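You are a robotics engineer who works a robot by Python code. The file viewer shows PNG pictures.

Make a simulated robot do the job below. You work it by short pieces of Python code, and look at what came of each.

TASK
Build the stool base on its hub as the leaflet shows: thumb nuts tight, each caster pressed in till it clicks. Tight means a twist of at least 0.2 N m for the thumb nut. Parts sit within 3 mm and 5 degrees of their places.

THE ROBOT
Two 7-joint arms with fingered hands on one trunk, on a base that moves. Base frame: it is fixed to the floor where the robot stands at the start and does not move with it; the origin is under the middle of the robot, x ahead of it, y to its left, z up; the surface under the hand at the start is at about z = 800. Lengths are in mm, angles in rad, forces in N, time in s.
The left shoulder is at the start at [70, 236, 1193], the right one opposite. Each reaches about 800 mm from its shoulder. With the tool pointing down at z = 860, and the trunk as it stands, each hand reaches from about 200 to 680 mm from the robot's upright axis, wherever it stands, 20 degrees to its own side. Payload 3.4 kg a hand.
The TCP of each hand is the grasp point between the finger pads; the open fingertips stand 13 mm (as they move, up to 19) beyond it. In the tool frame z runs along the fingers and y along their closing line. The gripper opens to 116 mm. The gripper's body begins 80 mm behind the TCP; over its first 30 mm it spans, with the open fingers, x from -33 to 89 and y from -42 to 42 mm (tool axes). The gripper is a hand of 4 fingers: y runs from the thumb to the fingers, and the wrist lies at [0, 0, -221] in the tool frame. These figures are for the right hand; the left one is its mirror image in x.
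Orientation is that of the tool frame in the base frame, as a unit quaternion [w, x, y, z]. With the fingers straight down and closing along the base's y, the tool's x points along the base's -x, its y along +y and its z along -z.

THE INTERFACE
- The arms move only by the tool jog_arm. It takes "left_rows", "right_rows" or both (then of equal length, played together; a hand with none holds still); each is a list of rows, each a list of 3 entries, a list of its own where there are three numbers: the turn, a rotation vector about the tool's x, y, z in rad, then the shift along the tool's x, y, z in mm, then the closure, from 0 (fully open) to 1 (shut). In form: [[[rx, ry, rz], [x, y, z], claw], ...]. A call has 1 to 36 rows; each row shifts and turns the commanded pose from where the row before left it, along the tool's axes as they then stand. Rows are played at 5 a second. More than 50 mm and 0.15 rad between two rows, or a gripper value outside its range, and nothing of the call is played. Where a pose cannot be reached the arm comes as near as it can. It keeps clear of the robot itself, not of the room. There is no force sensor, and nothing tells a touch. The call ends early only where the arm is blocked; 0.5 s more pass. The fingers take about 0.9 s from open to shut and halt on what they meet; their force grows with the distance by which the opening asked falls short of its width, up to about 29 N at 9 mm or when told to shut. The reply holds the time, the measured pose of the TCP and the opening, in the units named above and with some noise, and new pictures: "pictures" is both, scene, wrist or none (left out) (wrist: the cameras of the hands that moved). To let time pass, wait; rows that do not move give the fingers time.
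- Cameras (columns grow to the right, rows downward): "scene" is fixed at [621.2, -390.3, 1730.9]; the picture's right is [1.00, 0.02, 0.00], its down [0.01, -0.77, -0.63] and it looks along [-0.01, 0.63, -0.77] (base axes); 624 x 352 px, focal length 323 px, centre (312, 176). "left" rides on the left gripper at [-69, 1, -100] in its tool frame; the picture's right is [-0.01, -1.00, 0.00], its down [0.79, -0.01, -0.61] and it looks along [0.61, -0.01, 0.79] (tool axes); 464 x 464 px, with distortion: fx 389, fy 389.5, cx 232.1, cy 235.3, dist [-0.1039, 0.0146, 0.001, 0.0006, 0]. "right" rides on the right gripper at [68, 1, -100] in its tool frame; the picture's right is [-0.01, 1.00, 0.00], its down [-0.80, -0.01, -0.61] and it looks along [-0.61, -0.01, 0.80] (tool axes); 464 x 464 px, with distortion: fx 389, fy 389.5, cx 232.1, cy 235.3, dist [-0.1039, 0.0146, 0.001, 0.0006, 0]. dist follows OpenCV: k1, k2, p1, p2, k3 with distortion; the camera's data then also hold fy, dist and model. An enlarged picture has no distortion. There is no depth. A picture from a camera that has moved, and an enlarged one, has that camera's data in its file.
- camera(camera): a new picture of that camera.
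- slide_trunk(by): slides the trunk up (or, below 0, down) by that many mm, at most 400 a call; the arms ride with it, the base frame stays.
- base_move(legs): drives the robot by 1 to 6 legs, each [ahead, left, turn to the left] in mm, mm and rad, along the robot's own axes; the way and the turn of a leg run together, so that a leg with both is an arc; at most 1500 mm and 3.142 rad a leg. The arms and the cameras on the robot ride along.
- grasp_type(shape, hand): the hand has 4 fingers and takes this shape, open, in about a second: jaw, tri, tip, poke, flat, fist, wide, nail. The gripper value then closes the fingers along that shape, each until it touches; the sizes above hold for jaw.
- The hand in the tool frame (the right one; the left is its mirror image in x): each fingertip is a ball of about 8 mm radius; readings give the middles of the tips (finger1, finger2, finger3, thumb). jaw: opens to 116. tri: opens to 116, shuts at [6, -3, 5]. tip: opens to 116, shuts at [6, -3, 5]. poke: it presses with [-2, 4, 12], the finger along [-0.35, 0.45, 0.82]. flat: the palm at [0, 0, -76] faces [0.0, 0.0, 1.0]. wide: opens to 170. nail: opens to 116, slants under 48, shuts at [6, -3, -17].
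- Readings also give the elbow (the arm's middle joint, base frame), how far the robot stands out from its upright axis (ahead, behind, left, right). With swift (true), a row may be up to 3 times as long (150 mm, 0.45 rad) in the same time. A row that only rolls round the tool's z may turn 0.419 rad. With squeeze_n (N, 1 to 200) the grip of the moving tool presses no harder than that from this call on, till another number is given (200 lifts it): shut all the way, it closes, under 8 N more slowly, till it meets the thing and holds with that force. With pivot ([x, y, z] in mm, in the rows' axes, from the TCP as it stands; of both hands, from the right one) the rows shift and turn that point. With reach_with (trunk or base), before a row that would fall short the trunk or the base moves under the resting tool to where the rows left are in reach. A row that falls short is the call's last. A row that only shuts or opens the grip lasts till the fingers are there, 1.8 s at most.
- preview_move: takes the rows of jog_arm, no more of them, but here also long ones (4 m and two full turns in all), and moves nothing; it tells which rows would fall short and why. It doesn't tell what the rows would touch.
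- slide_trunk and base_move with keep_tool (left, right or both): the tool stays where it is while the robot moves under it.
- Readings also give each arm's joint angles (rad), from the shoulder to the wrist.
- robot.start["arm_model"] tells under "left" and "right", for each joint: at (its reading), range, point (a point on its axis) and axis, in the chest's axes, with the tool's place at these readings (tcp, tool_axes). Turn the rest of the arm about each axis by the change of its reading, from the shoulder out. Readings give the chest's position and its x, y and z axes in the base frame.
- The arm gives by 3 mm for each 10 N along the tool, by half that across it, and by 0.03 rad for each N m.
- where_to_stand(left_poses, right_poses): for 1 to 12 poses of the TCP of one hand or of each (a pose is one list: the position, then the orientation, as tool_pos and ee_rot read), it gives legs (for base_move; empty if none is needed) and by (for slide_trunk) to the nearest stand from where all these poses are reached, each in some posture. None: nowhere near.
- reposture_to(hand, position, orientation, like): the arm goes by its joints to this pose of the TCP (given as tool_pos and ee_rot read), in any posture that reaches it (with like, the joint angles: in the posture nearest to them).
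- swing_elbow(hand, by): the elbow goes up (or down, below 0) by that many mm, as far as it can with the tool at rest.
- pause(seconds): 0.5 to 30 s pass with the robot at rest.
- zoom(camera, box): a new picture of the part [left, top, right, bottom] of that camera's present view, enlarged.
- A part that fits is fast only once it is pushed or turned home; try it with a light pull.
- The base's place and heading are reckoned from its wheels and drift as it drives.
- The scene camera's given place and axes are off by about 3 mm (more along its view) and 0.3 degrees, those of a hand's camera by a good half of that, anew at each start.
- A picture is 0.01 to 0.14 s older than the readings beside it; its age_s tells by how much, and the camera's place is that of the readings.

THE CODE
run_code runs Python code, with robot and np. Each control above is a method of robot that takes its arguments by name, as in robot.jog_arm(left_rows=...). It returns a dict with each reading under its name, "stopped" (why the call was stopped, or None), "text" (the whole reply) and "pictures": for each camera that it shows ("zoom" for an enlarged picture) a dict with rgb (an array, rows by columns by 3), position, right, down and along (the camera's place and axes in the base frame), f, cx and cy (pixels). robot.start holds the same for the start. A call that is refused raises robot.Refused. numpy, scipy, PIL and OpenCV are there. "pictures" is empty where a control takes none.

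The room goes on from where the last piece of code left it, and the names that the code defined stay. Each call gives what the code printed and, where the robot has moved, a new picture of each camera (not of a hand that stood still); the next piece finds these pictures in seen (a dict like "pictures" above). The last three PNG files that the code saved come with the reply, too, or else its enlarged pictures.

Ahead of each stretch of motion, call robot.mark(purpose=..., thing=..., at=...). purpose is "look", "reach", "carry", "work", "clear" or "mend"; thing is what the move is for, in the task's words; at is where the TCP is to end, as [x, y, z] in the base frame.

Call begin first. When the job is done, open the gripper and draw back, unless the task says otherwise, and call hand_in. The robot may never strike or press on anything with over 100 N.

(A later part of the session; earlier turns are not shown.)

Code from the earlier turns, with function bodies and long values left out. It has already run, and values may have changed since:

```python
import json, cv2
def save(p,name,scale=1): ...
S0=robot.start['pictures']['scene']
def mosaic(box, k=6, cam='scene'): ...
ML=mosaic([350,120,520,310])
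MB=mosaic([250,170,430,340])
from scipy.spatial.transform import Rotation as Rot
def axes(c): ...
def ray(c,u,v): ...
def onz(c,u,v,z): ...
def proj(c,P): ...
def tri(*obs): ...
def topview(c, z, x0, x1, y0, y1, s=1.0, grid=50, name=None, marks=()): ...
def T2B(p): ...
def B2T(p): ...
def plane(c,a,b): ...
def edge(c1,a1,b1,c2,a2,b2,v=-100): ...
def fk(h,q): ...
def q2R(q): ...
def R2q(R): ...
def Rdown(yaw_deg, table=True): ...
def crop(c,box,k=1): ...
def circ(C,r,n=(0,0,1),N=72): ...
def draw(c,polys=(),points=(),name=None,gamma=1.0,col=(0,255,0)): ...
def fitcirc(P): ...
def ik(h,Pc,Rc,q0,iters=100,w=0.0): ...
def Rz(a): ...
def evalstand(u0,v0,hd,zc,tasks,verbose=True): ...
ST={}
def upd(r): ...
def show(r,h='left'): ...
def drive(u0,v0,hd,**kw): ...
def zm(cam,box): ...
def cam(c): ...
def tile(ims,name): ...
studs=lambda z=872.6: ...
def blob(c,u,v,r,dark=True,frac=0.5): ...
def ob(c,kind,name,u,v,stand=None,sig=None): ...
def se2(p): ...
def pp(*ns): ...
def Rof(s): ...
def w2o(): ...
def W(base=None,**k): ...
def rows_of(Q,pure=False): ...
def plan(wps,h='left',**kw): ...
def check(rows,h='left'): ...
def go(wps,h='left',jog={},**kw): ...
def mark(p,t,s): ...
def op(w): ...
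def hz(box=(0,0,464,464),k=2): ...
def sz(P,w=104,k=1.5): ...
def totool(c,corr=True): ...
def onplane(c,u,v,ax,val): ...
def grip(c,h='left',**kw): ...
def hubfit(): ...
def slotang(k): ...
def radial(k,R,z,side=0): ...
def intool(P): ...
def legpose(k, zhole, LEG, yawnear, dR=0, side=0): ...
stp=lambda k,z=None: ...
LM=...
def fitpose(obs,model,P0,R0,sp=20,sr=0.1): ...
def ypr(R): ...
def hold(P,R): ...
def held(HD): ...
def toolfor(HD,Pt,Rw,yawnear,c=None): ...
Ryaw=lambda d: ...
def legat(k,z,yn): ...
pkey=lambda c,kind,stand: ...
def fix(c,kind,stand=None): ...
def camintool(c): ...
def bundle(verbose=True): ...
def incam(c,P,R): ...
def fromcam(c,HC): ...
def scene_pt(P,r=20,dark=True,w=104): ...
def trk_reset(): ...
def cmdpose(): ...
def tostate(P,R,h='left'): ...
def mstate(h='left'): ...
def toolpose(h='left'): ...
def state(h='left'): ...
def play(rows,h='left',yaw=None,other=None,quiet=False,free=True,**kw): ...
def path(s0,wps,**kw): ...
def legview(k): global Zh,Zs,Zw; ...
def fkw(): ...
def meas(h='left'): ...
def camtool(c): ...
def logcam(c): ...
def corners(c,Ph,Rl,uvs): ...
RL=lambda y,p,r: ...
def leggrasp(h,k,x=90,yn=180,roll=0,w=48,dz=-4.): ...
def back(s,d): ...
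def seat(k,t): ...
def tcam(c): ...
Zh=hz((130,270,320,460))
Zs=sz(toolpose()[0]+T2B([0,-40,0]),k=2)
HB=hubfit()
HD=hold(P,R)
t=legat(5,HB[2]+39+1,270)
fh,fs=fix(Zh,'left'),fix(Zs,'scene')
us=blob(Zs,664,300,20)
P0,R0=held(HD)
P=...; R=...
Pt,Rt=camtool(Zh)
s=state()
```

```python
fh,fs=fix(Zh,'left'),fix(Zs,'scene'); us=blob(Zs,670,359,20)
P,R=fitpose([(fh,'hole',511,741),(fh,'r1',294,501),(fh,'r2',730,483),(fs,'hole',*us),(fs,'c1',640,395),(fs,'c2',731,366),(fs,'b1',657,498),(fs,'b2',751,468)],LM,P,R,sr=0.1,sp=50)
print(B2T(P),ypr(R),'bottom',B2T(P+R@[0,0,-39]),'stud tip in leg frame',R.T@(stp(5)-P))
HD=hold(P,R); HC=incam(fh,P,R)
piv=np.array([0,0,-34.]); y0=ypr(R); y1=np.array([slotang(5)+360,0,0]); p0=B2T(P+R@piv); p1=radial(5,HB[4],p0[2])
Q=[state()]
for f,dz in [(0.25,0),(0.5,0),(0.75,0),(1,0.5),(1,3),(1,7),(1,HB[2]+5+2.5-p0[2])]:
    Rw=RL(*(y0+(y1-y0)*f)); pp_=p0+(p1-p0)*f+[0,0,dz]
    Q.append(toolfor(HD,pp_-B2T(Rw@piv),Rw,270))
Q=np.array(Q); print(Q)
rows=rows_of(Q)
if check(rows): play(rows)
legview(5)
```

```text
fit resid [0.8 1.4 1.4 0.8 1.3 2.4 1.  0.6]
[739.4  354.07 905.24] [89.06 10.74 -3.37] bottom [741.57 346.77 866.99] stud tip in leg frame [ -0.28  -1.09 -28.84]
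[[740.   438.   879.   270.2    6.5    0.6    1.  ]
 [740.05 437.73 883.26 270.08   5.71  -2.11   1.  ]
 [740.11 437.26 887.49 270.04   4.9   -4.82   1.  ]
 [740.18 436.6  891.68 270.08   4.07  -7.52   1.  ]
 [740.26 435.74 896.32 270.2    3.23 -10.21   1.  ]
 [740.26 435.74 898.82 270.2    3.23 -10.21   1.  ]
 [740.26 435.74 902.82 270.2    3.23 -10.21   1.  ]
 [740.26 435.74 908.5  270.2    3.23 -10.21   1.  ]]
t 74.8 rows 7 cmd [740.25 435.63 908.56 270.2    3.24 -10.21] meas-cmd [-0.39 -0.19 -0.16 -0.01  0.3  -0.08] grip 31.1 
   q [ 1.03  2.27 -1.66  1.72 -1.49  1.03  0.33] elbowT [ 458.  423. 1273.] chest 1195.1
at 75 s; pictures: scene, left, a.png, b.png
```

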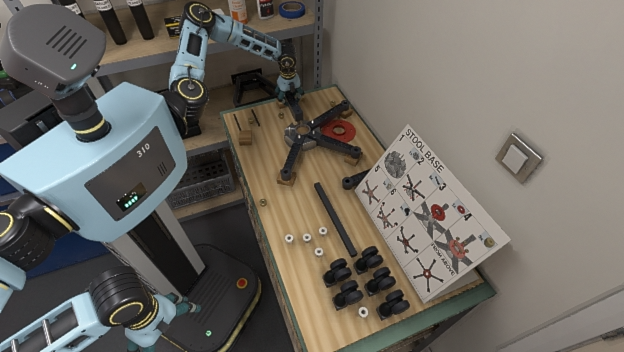

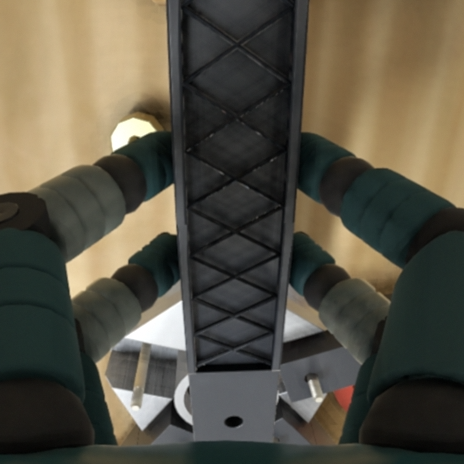

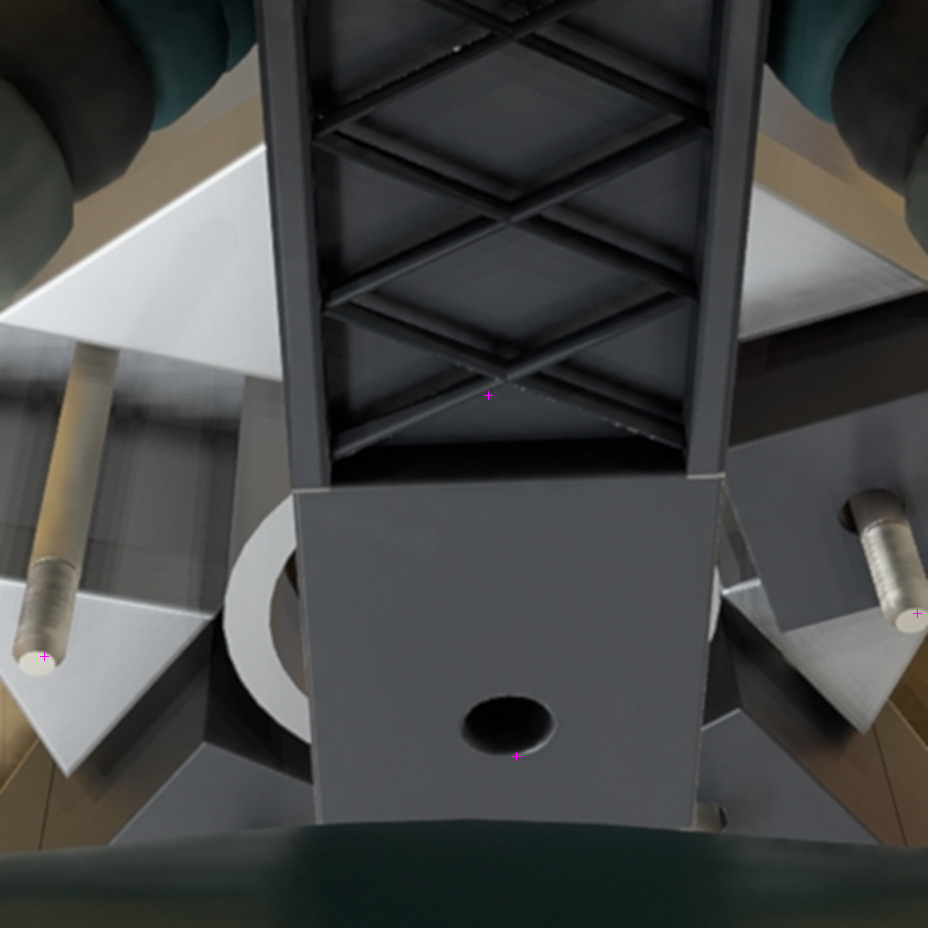

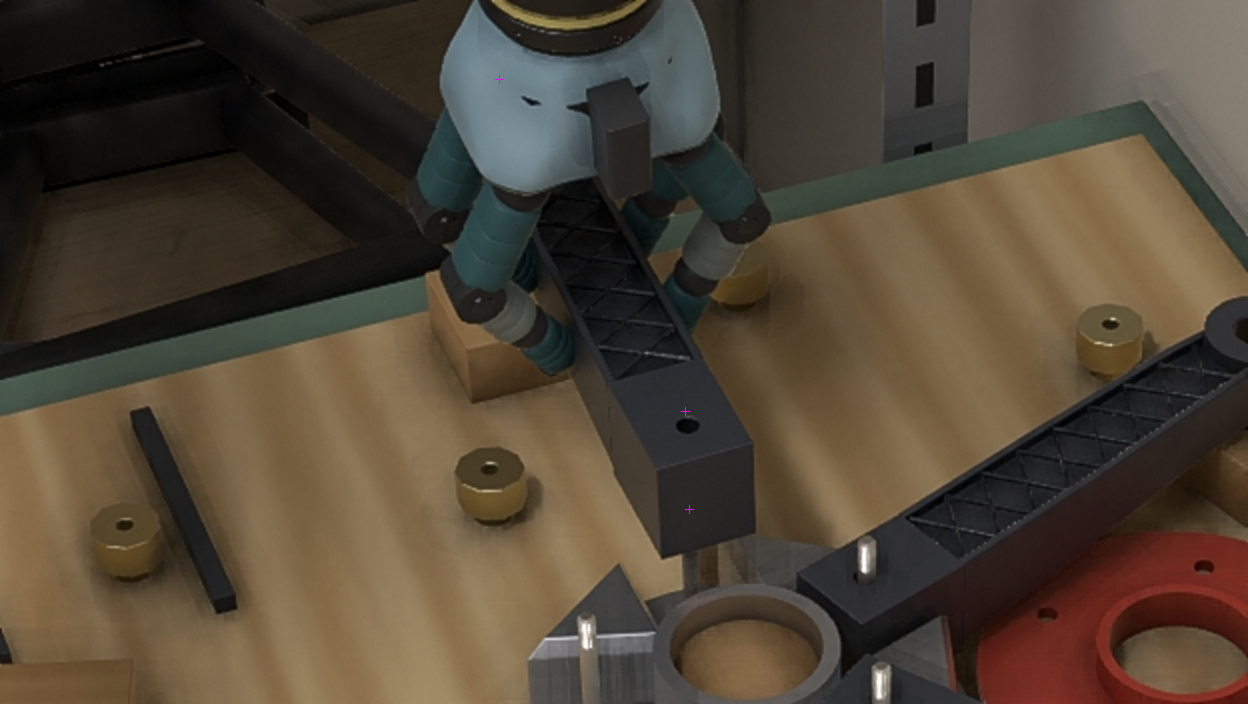

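```python
for n,uv in [('stud4',(37,662)),('stud1',(912,621))]: ob(Zh,'left',n,*uv)
us=blob(Zs,688,425,20)
ob(Zh,'left','Aheld',508.5,726); ob(Zs,'scene','Aheld',*us,sig=0.0003)
bundle(); HB=hubfit(); logcam(Zh)
fh,fs=fix(Zh,'left'),fix(Zs,'scene')
P,R=fitpose([(fh,'hole',508.5,726),(fh,'r1',293,492),(fh,'r2',725,475),(fs,'hole',*us),(fs,'c1',658,470),(fs,'c2',752,442),(fs,'b1',661,559),(fs,'b2',756,531)],LM,*held(HD),sr=0.05,sp=50)
print(B2T(P),ypr(R),'bottom',B2T(P+R@[0,0,-39]),'stud',radial(5,HB[4],HB[2]),'stud tip in leg frame',R.T@(stp(5)-P))
Zq=zm('scene',[proj(fix(S0,'scene'),P)[0]-26,proj(fix(S0,'scene'),P)[1]-12,proj(fix(S0,'scene'),P)[0]+26,proj(fix(S0,'scene'),P)[1]+17.3]); Zq=crop(Zq,(0,0,624,352),2)
E=lambda a,b:np.array([P+R@np.array(a,float),P+R@np.array(b,float)])
draw(fix(Zq,'scene'),polys=[E(LM['c1'],LM['c2']),E(LM['c1'],LM['b1']),E(LM['c2'],LM['b2']),E(LM['b1'],LM['b2']),E(LM['c1'],LM['r1']),E(LM['c2'],LM['r2']),np.array([stp(5),stp(5,830)])],name='a.png',gamma=0.55)
Zw=hz(); draw(fix(Zw,'left'),polys=[E((29.5,16.87,0),(95,16.6,3)),E((29.5,-16.87,0),(95,-16.6,3))],name='b.png',gamma=0.7)
```

```text
rms mm 0.22 worst [('N2', 'scene', 0.86), ('Br2L', 'scene', 0.82), ('Bcorner_top', 'scene', 0.67)]
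hub [742.26 296.33 877.13  18.3   51.98] rms 0.15480536754203728
  fit resid [0.3 0.7 1.  0.6 1.1 0.9 0.6 0.2]
[742.29 346.62 913.7 ] [90.72 -1.67 -0.68] bottom [742.74 347.76 874.72] stud [741.99 348.31 877.13] stud tip in leg frame [  0.63   0.72 -36.61]
at 75 s; pictures: a.png, b.png
```

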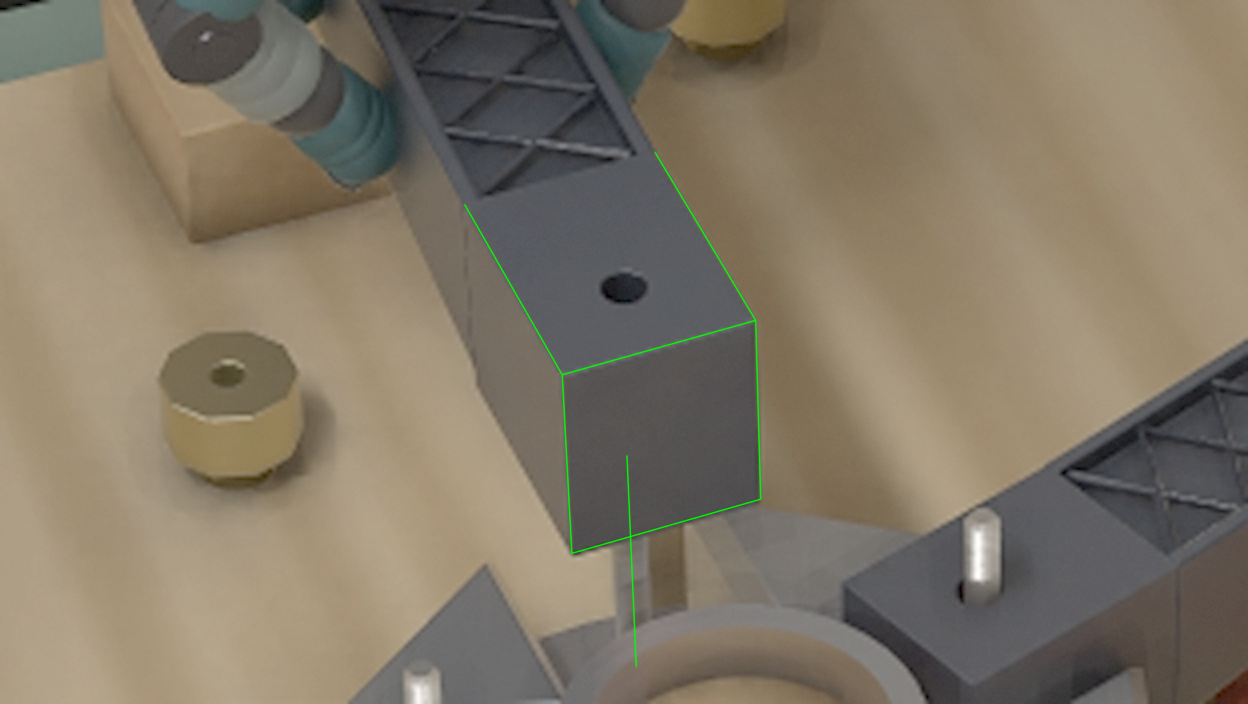

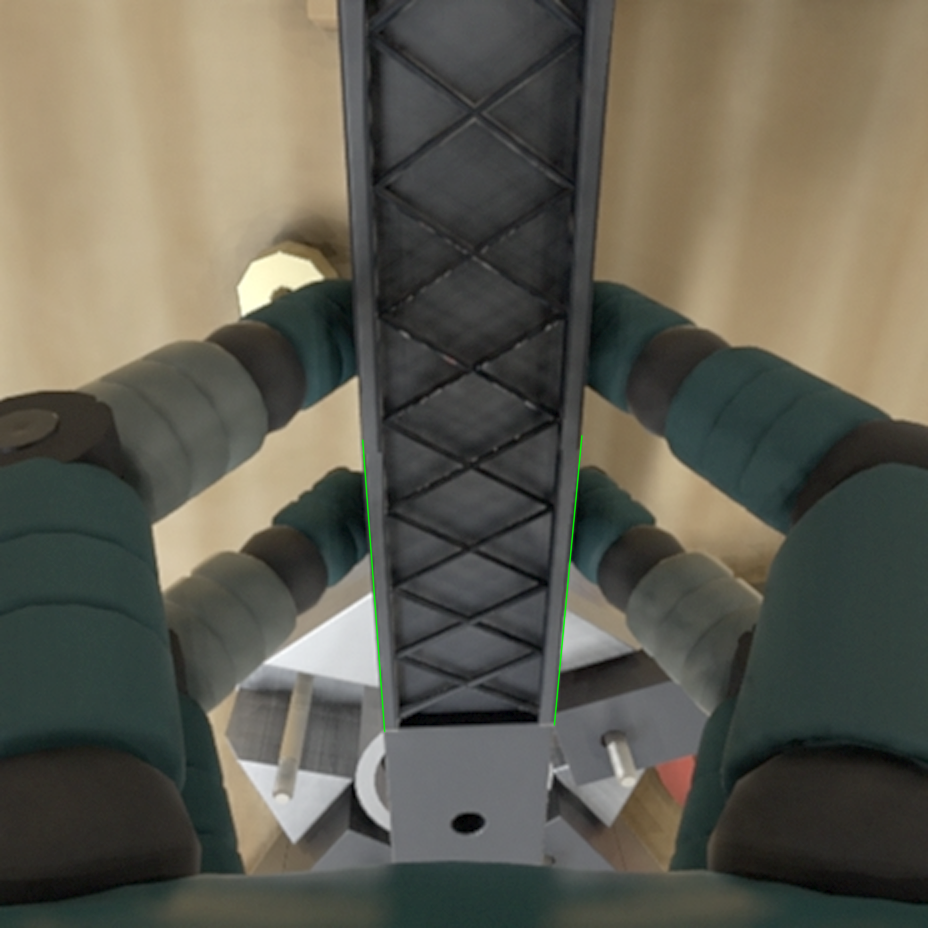

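```python
HD=hold(P,R); HC=incam(fh,P,R)
def holeuv(guess): return np.array(blob(hz((130,270,320,460)),*guess,70))
def edgeuv():
    # root block's rear edge row in the hand picture
    c=hz((130,270,320,460)); return c['rgb'].astype(np.float32).mean(2)
def shift(a,b,box):
    l,t,r_,b_=box; res=cv2.matchTemplate(cv2.Laplacian(cv2.GaussianBlur(b[t-60:b_+60,l-40:r_+40],(0,0),2),cv2.CV_32F),cv2.Laplacian(cv2.GaussianBlur(a[t:b_,l:r_],(0,0),2),cv2.CV_32F),cv2.TM_CCOEFF_NORMED)
    _,m,_,p=cv2.minMaxLoc(res); return p[0]-40,p[1]-60,round(m,2)
def seat2(k,yn,stages=(16,)):
    a=edgeuv(); s=state(); z0=B2T(held(HD)[0])[2]
    first=True
    for e in list(stages)+[None]:
        z=HB[2]+39-e if e else 861.3
        t=legat(k,z,yn)
        if first:
            z1=max(z0-1.5,HB[2]+39-3.5) if z0<HB[2]+42 else HB[2]+40
            t1=legat(k,z1,yn); n=int(np.ceil((z1-z)/5))
            Q=[s,(s+t1)/2,t1]+[t1+(t-t1)*(i+1)/n for i in range(n)]
            play(rows_of(np.array(Q)),free=False); first=False
        else: go(t,vmax=10,acc=6,jog=dict(free=False))
        sh=shift(a,edgeuv(),(350,100,640,420)); print('shift in hand',sh)
        if np.hypot(*sh[:2])>7 or sh[2]<0.3: print('STOP'); return False
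    return True
mark('carry','leg',legat(5,861,270))
seat2(5,270,(16,)); legview(5)
```

```text
t 76.2 rows 5 cmd [740.53 437.03 892.36 269.87   2.59  -8.54] meas-cmd [-0.57 -0.33  2.24 -0.02  0.21 -0.33] grip 31.1 
   q [ 1.07  2.25 -1.7   1.67 -1.46  1.02  0.28] elbowT [ 460.  422. 1259.] chest 1193.0
shift in hand (1, 0, 0.96)
t 77.5 rows 5 cmd [740.53 437.03 853.53 269.87   2.59  -8.54] meas-cmd [-1.08 -1.52  0.67 -0.01  0.02 -0.21] grip 31.1 
   q [ 1.08  2.17 -1.81  1.62 -1.47  0.91  0.3 ] elbowT [ 480.  419. 1247.] chest 1193.0
shift in hand (2, 0, 0.93)
at 77 s; pictures: scene, left, a.png, b.png
```

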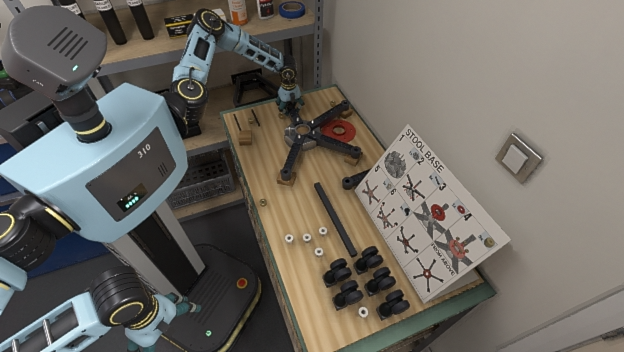

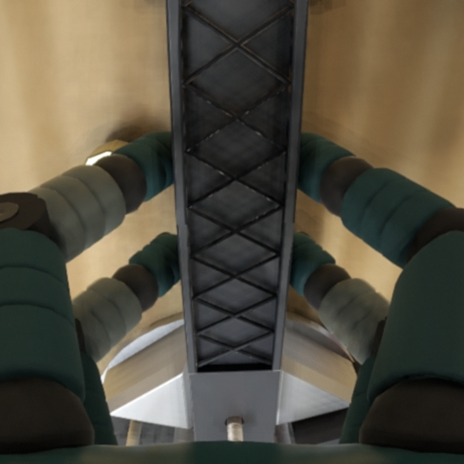

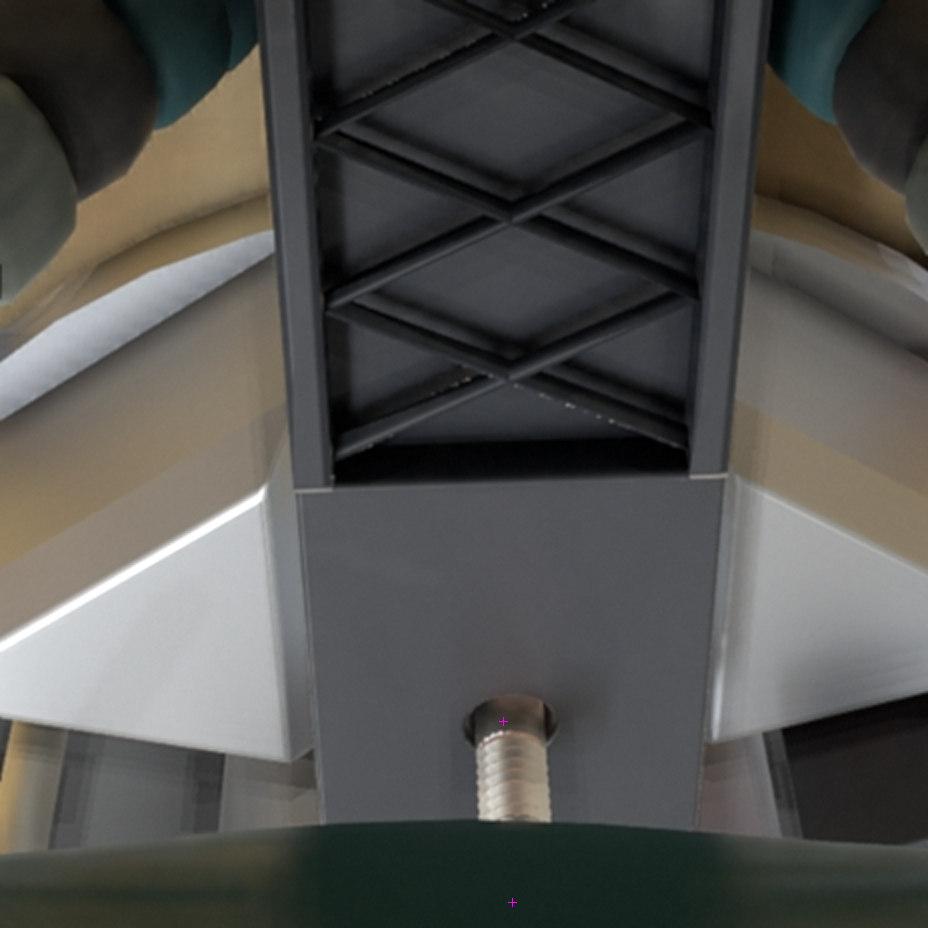

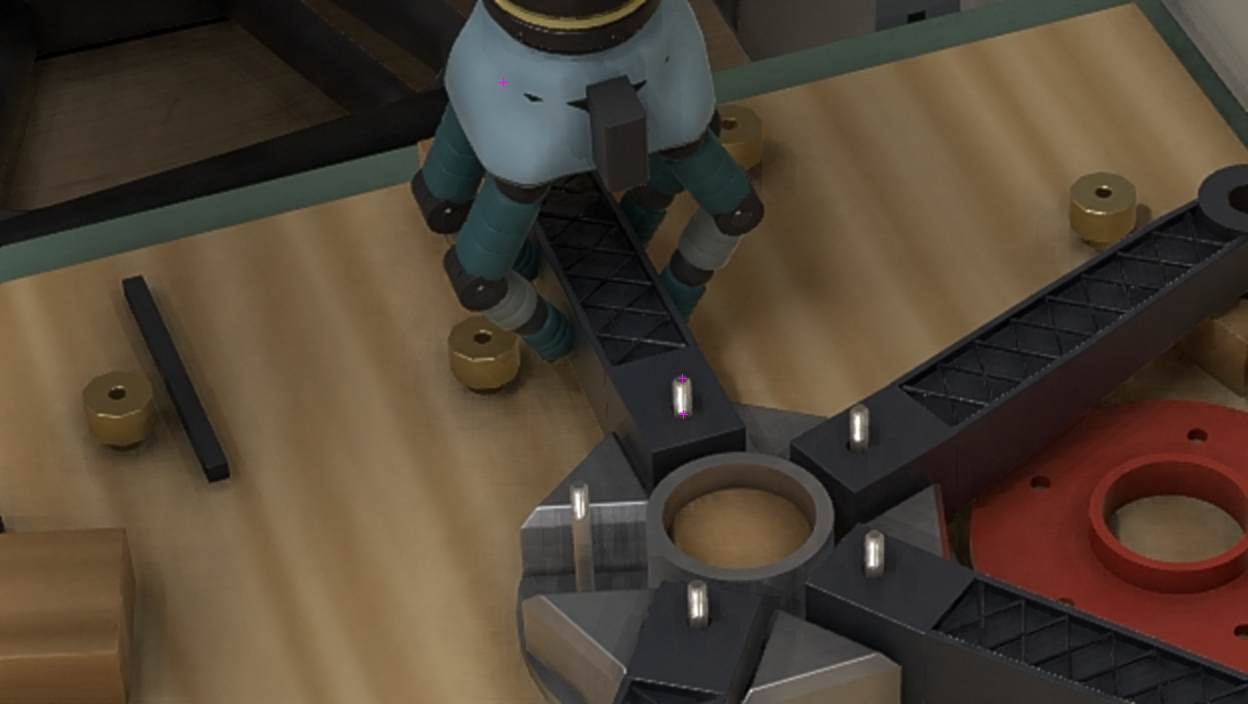

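```python
Ze=sz(T2B([860,10,850]),k=2); fe=fix(Ze,'scene')
Ek,_,_=scene_pt(onz(fix(MB,'scene'),584,65,846.1),44); print('E sock',B2T(Ek))
fL=fix(ML,'scene')
for nm,uv in [('bl',(25,421)),('br',(443,1103)),('back r',(776,952))]: print(nm,B2T(onz(fL,*uv,815.5)))
for z in (1060,1070,1080): print(z,B2T(onz(fL,347,22,z)),B2T(onz(fL,968,719,z)))
polys=[]
for az in (0,):
    Rl=Ryaw(180+az)@Rot.from_euler('Y',6.66,degrees=True).as_matrix(); Ph=Ek-Rl@LM['sock']
    polys+=[np.array([Ph+Rl@np.array(p) for p in [(165,-13.8,9),(95,-16.6,4),(29.5,-16.87,0),(-15.5,-16.87,0),(-15.5,16.87,0),(29.5,16.87,0),(95,16.6,4),(165,13.8,9)]])]
draw(fe,polys=polys,name='a.png',gamma=0.6)
# the same outline on the seated leg 2 checks the beam model
R2=Ryaw(slotang(2)); P2=stp(2,860.5); Z2=sz(T2B(radial(2,150,860)),k=2)
draw(fix(Z2,'scene'),polys=[np.array([P2+R2@np.array(p) for p in [(165,-13.8,9),(95,-16.6,4),(29.5,-16.87,0),(-15.5,-16.87,0),(-15.5,16.87,0),(29.5,16.87,0),(95,16.6,4),(165,13.8,9)]])],points=[P2+R2@LM['sock']],name='b.png',gamma=0.6)
```

```text
E sock [796.69   2.52 846.1 ]
bl [813.79 -22.71 815.5 ]
br [ 815.16 -447.44  815.5 ]
back r [1006.37 -447.74  815.5 ]
1060 [ 979.18   -9.11 1060.  ] [ 981.25 -442.63 1060.  ]
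1070 [ 970.86  -17.91 1070.  ] [ 972.9 -445.  1070. ]
1080 [ 962.54  -26.72 1080.  ] [ 964.54 -447.37 1080.  ]
at 77 s; pictures: a.png, b.png
```

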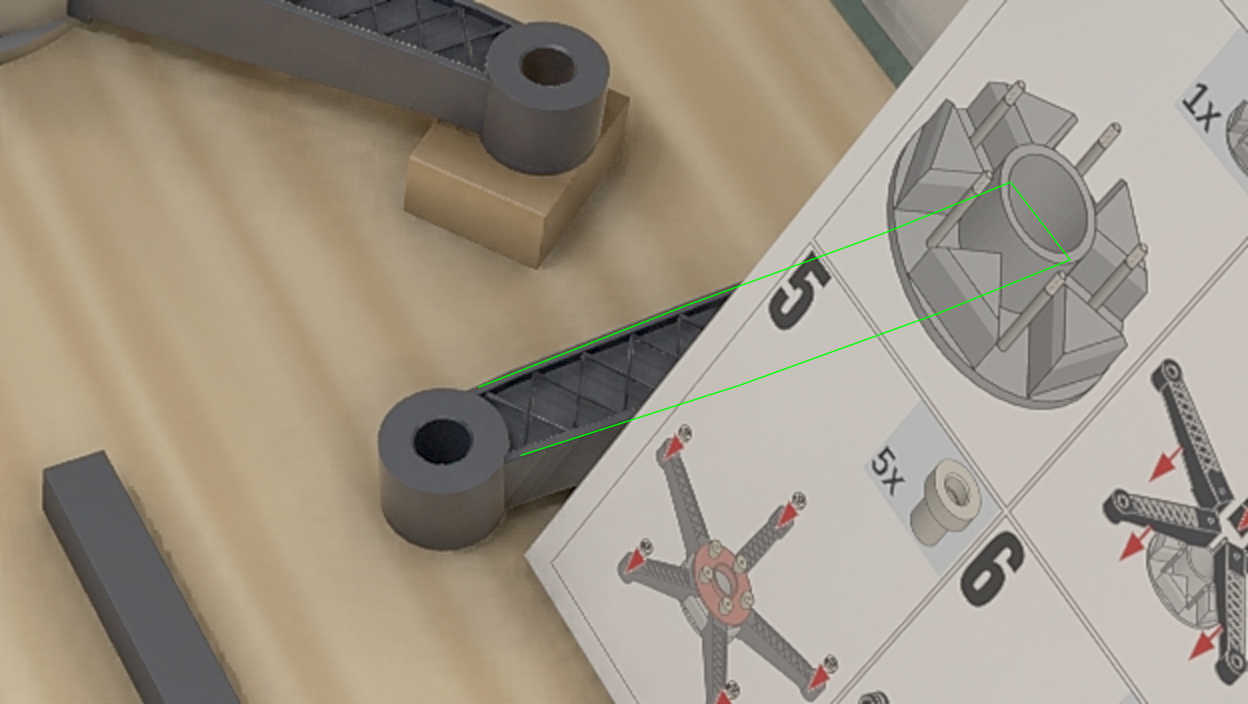

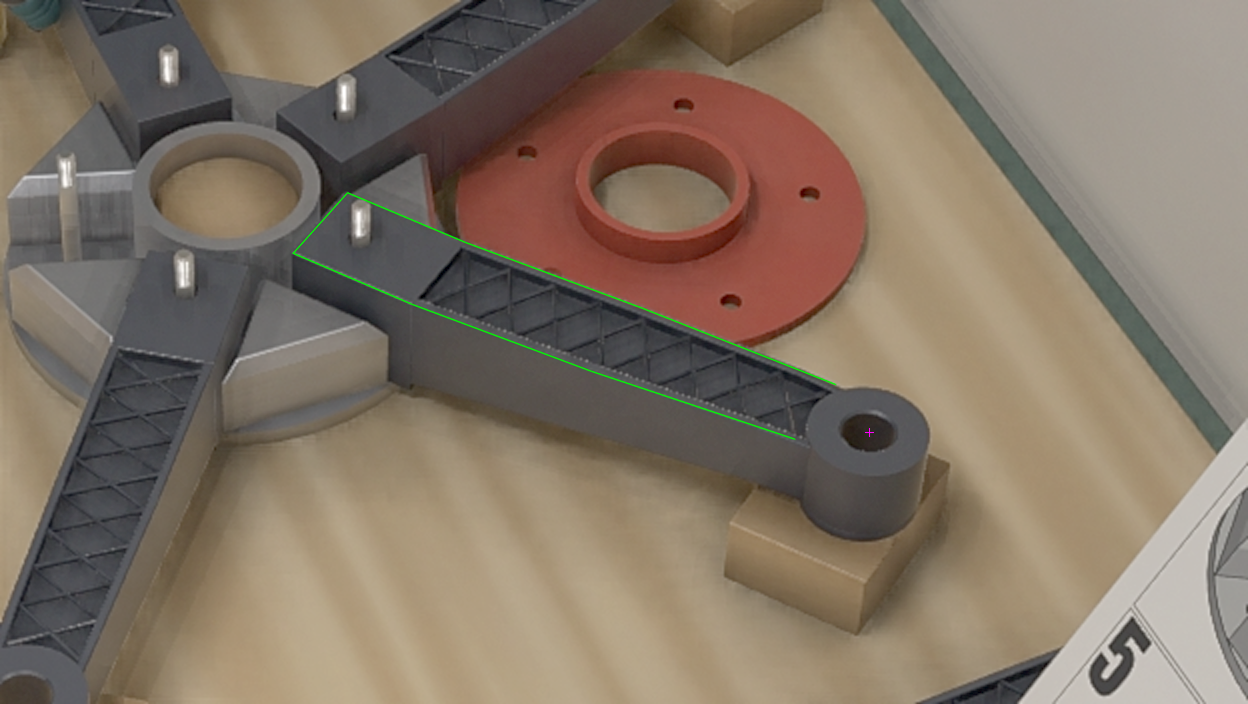

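```python
ek=B2T(Ek); g=np.array([ek[0]-19,ek[1]-0.4,839,361.3,0,0,op(54)])
mark('clear','leg',W(dz=50)); grip(op(43),quiet=True)
s=state(); mark('reach','leg',g)
go([W(s,dz=70),W(g,dz=85),W(g,dz=35)],blend=35)
Zw=hz(); logcam(Zw); draw(fix(Zw,'left'),points=[Ek],name='a.png',gamma=0.7)
save(sz(T2B([HB[0]-20,HB[1]+70,860]),k=2),'b.png')
```

```text
t 82.3 rows 16 cmd [777.81   1.97 874.12 361.3    0.     0.04] meas-cmd [ 0.55 -0.32  2.08 -0.02  0.29  0.25] grip 53.5 
   q [ 1.03  1.28 -1.2   1.58 -1.73  1.42  2.75] elbowT [ 630.  264. 1149.] chest 1190.5
at 82 s; pictures: scene, left, a.png, b.png
```

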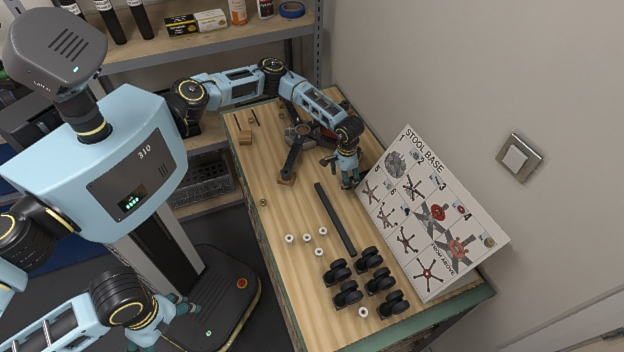

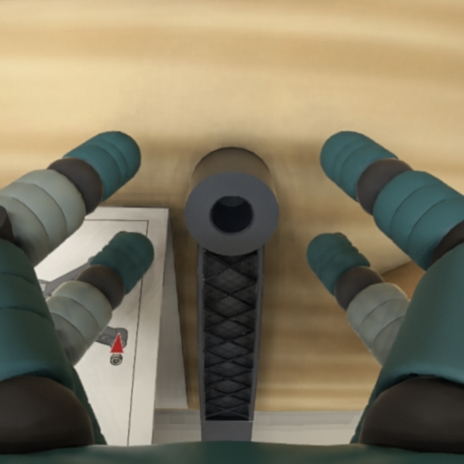

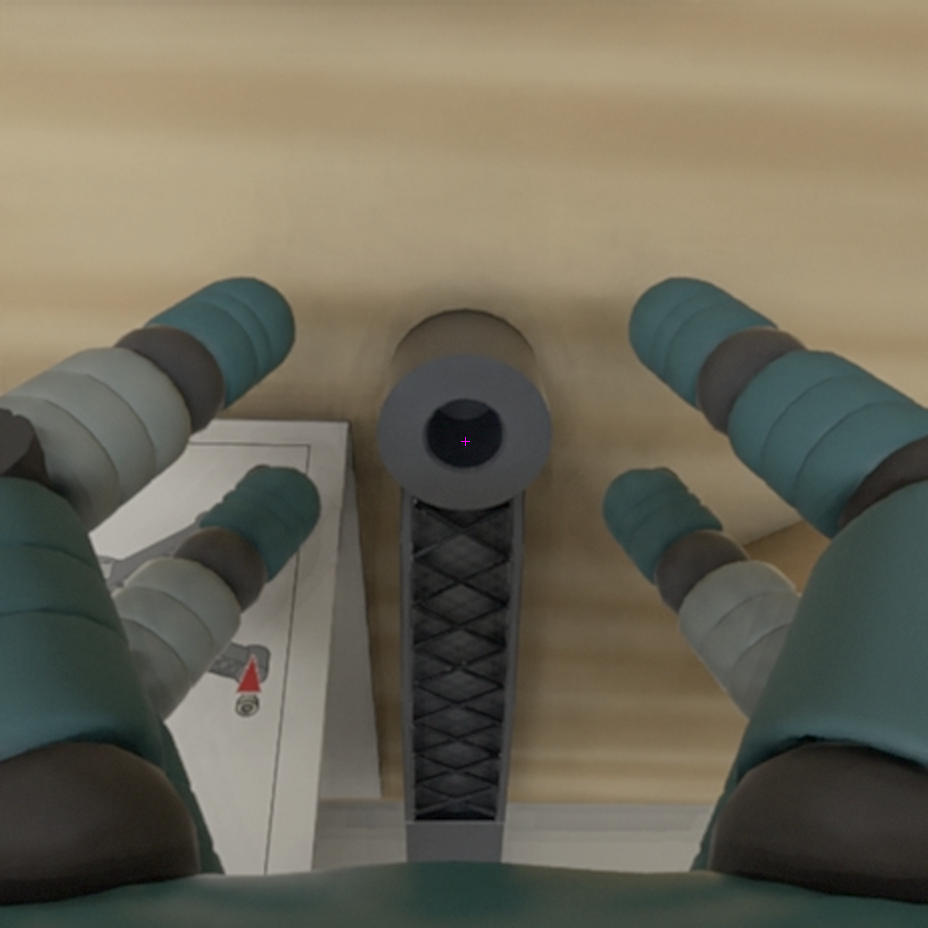

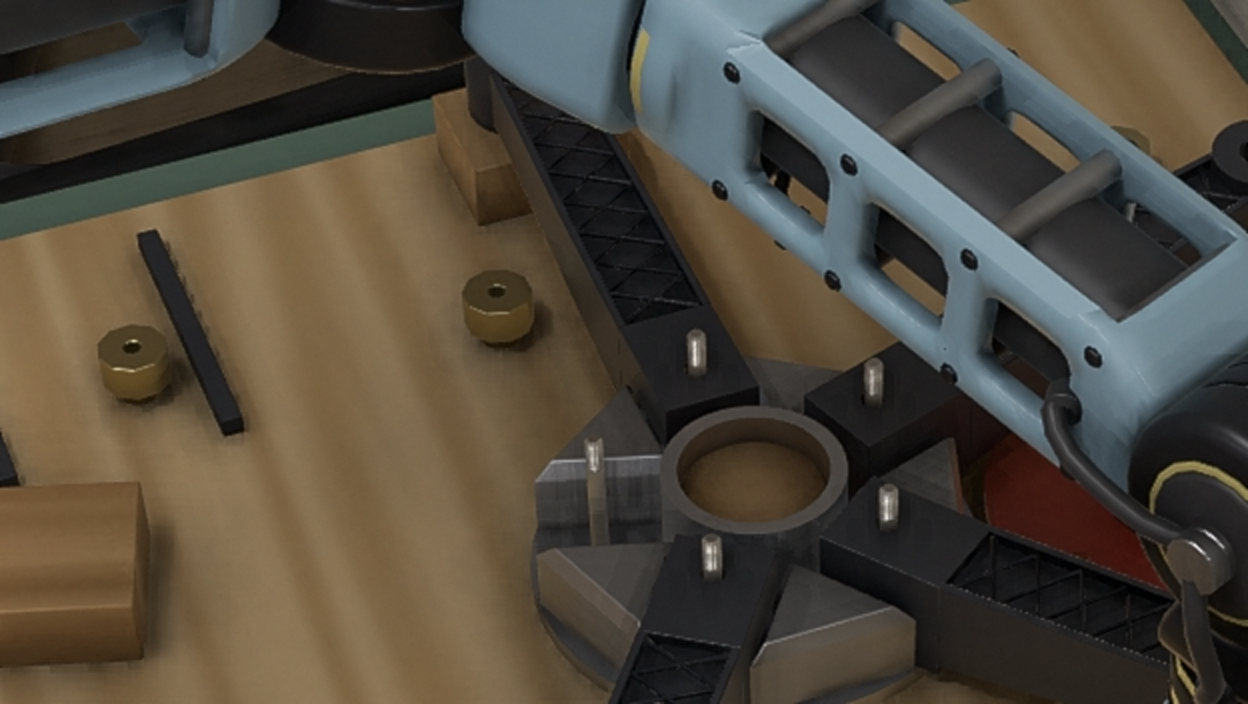

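```python
fw=fix(Zw,'left'); a=B2T(onz(fw,464.5,433,846.1)); print(a,ek, B2T(onz(fw,454,821,852.5)))
ek2=(a+ek)/2; Ek=T2B(ek2); y=351
g=np.array([ek2[0]-19*np.cos(np.radians(y)),ek2[1]-19*np.sin(np.radians(y)),838.5,y,0,0,op(54)])
go([W(g,dz=14),g],vmax=16,blend=6)
grip(op(27)); print(ST['left_fingertips'])
save(hz(),'a.png'); save(sz(toolpose()[0],k=2),'b.png')
```

```text
[794.54   2.28 846.1 ] [796.69   2.52 846.1 ] [951.29   3.66 852.5 ]
t 83.4 rows 3 cmd [776.61   5.33 838.48 350.98   0.    -0.01] meas-cmd [-1.26 -0.   -0.38  0.05  0.22  0.04] grip 53.5 
   q [ 0.98  1.25 -1.23  1.55 -1.75  1.34  2.57] elbowT [ 625.  260. 1136.] chest 1190.5
t 84.8 rows 1 cmd [776.61   5.33 838.48 350.98   0.    -0.01] meas-cmd [-1.34 -0.18  0.12  0.17  0.21  0.16] grip 26.6 
   q [ 0.98  1.25 -1.23  1.55 -1.75  1.34  2.57] elbowT [ 625.  260. 1136.] chest 1190.5
[[-19.4, 20.0, 3.3], [18.9, 25.6, 5.7], [19.2, -25.5, 5.8], [-19.1, -20.7, 4.5]]
at 85 s; pictures: scene, left, a.png, b.png
```

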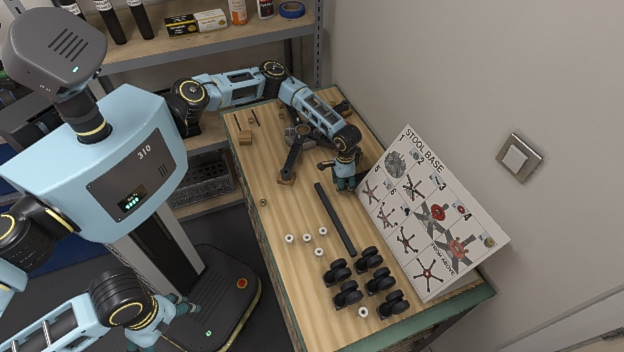

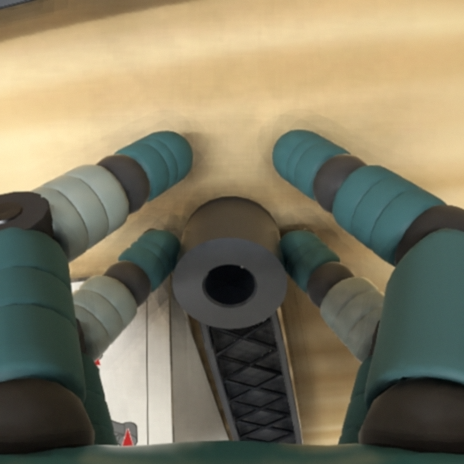

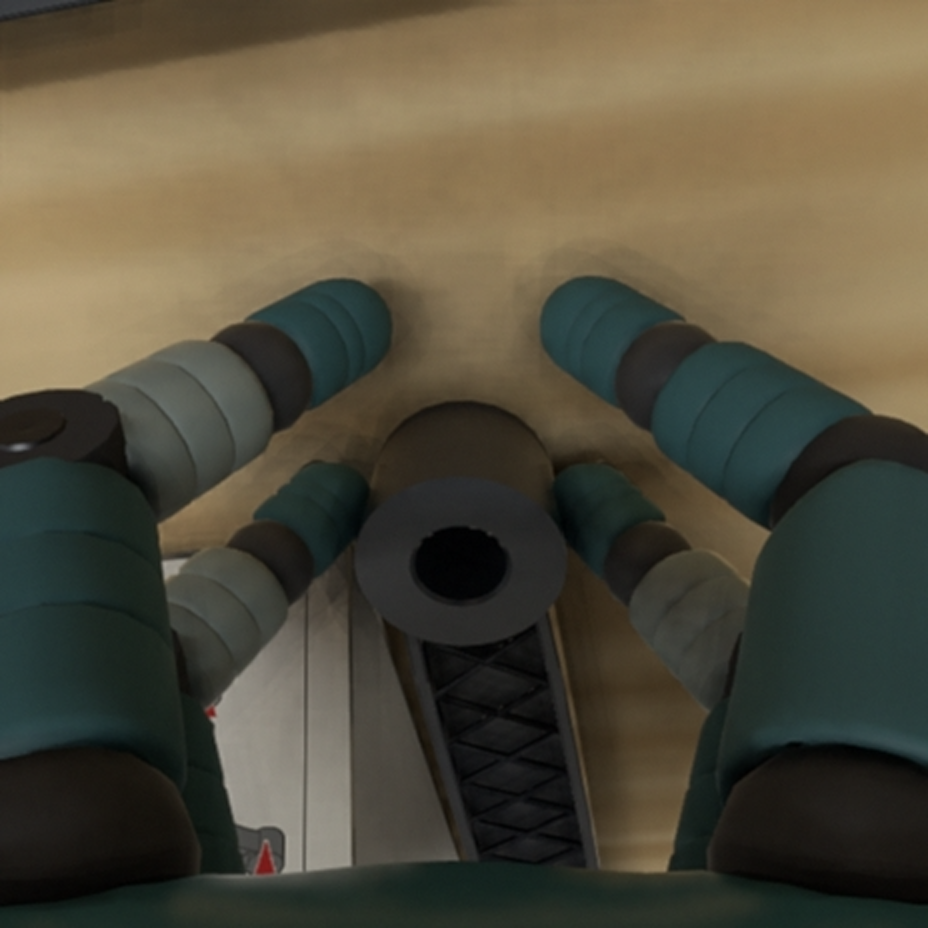

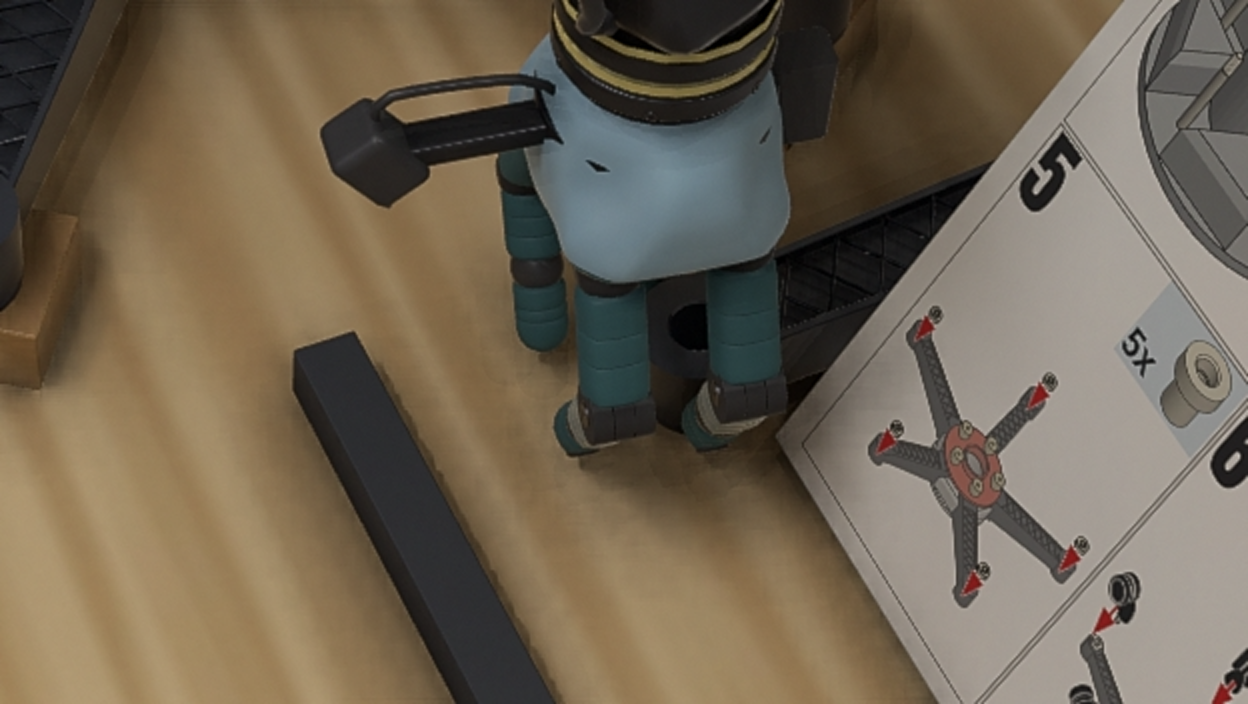

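```python
Rl=Ryaw(180.6)@Rot.from_euler('Y',6.66,degrees=True).as_matrix(); HD=hold(Ek,Rl)
RLp=lambda p,y=180.6:Ryaw(y)@Rot.from_euler('Y',p,degrees=True).as_matrix()
w1=toolfor(HD,[770,12,870],RLp(-2),351); w2=toolfor(HD,[699,21,870],RLp(-2),351); w3=toolfor(HD,[699,21,865],RLp(0),351)
print(w1,w2,w3); mark('work','leg',w3)
go([w1,w2,w3],vmax=22,blend=10,acc=9)
save(hz(),'a.png'); save(sz(T2B([780,20,850]),k=2),'b.png')
```

```text
[750.07  14.91 865.32 351.09  -1.44  -8.55   0.77] [679.07  23.91 865.32 351.09  -1.44  -8.55   0.77] [679.24  23.92 859.63 351.05  -1.11  -6.58   0.77]
t 87.6 rows 7 cmd [679.2   23.95 859.72 351.05  -1.09  -6.55] meas-cmd [-0.7   0.51  0.08  0.06  0.07 -0.04] grip 26.9 
   q [ 0.92  1.44 -1.22  1.92 -1.64  1.34  2.74] elbowT [ 615.  303. 1160.] chest 1190.5
at 88 s; pictures: scene, left, a.png, b.png
```

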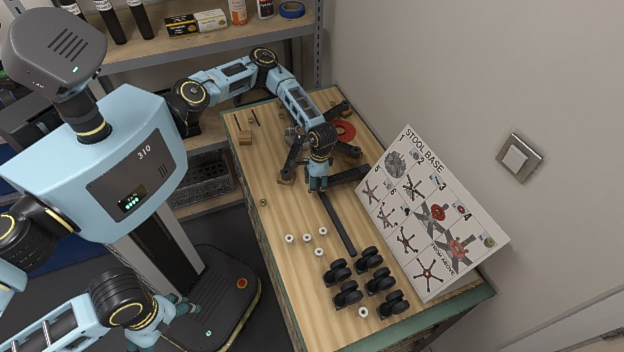

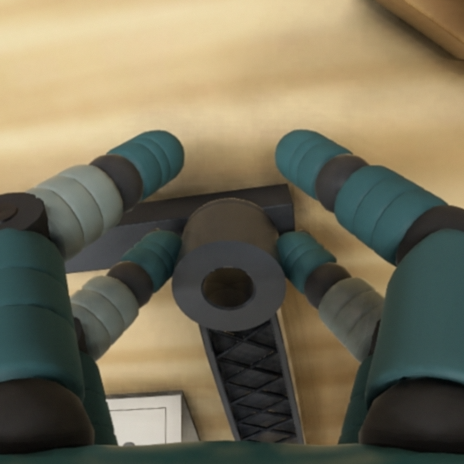

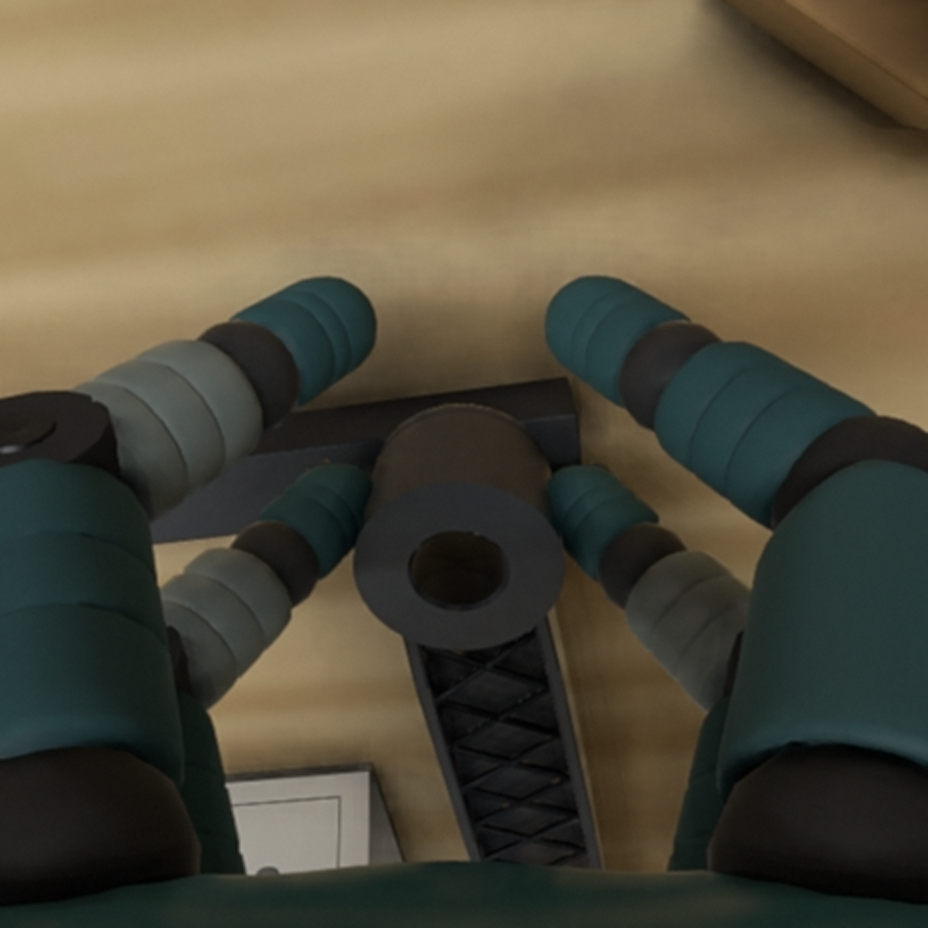

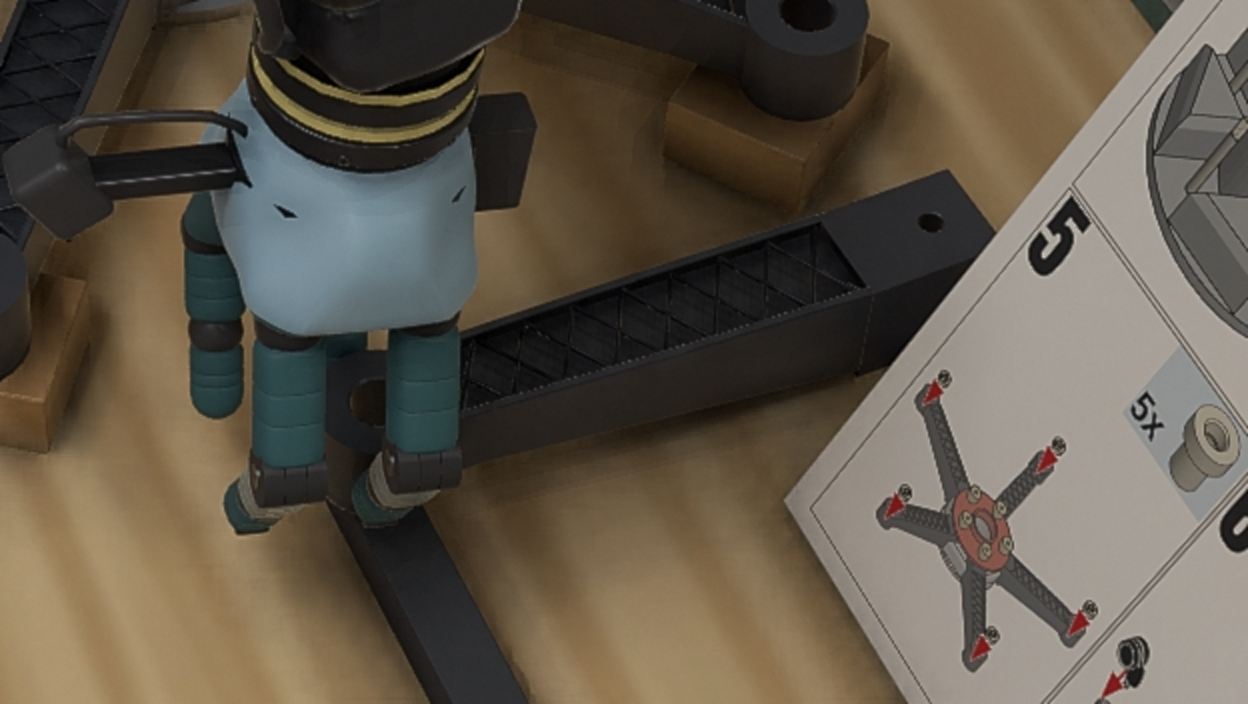

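```python
h,_,_=scene_pt(T2B([882.5,23,854.5]),30); k=held(HD)[0]; print(B2T(h),B2T(k),np.linalg.norm(h-k))
k=k.copy(); k[2]=864.4
g,Ph,Rl,pitch=leggrasp(h,k,x=90,yn=360,w=48,dz=-5); print(g,pitch)
grip(op(58),quiet=True); s=state(); mark('reach','leg',g)
go([W(g,u=s[0]+14,z=860,c=op(58)),W(g,du=-25,z=858,c=op(56)),g],vmax=28,blend=15)
Zh=hz(); logcam(Zh); save(Zh,'a.png'); print(tostate(*camtool(Zh)))
```

```text
[884.3   27.57 854.5 ] [698.96  21.04 865.1 ] 185.76138007223264
[794.36  24.4  849.45 362.02  -0.     0.03   0.59] -0.03423226307706706
t 90.3 rows 6 cmd [794.24  24.36 849.55 362.02   0.02   0.06] meas-cmd [-0.57 -0.31 -0.55  0.06  0.09 -0.03] grip 47.8 
   q [ 0.95  1.29 -1.18  1.51 -1.73  1.35  2.68] elbowT [ 625.  271. 1139.] chest 1190.6
[793.85  24.8  849.38 362.05   0.06  -0.02   0.59]
at 90 s; pictures: scene, left, a.png
```

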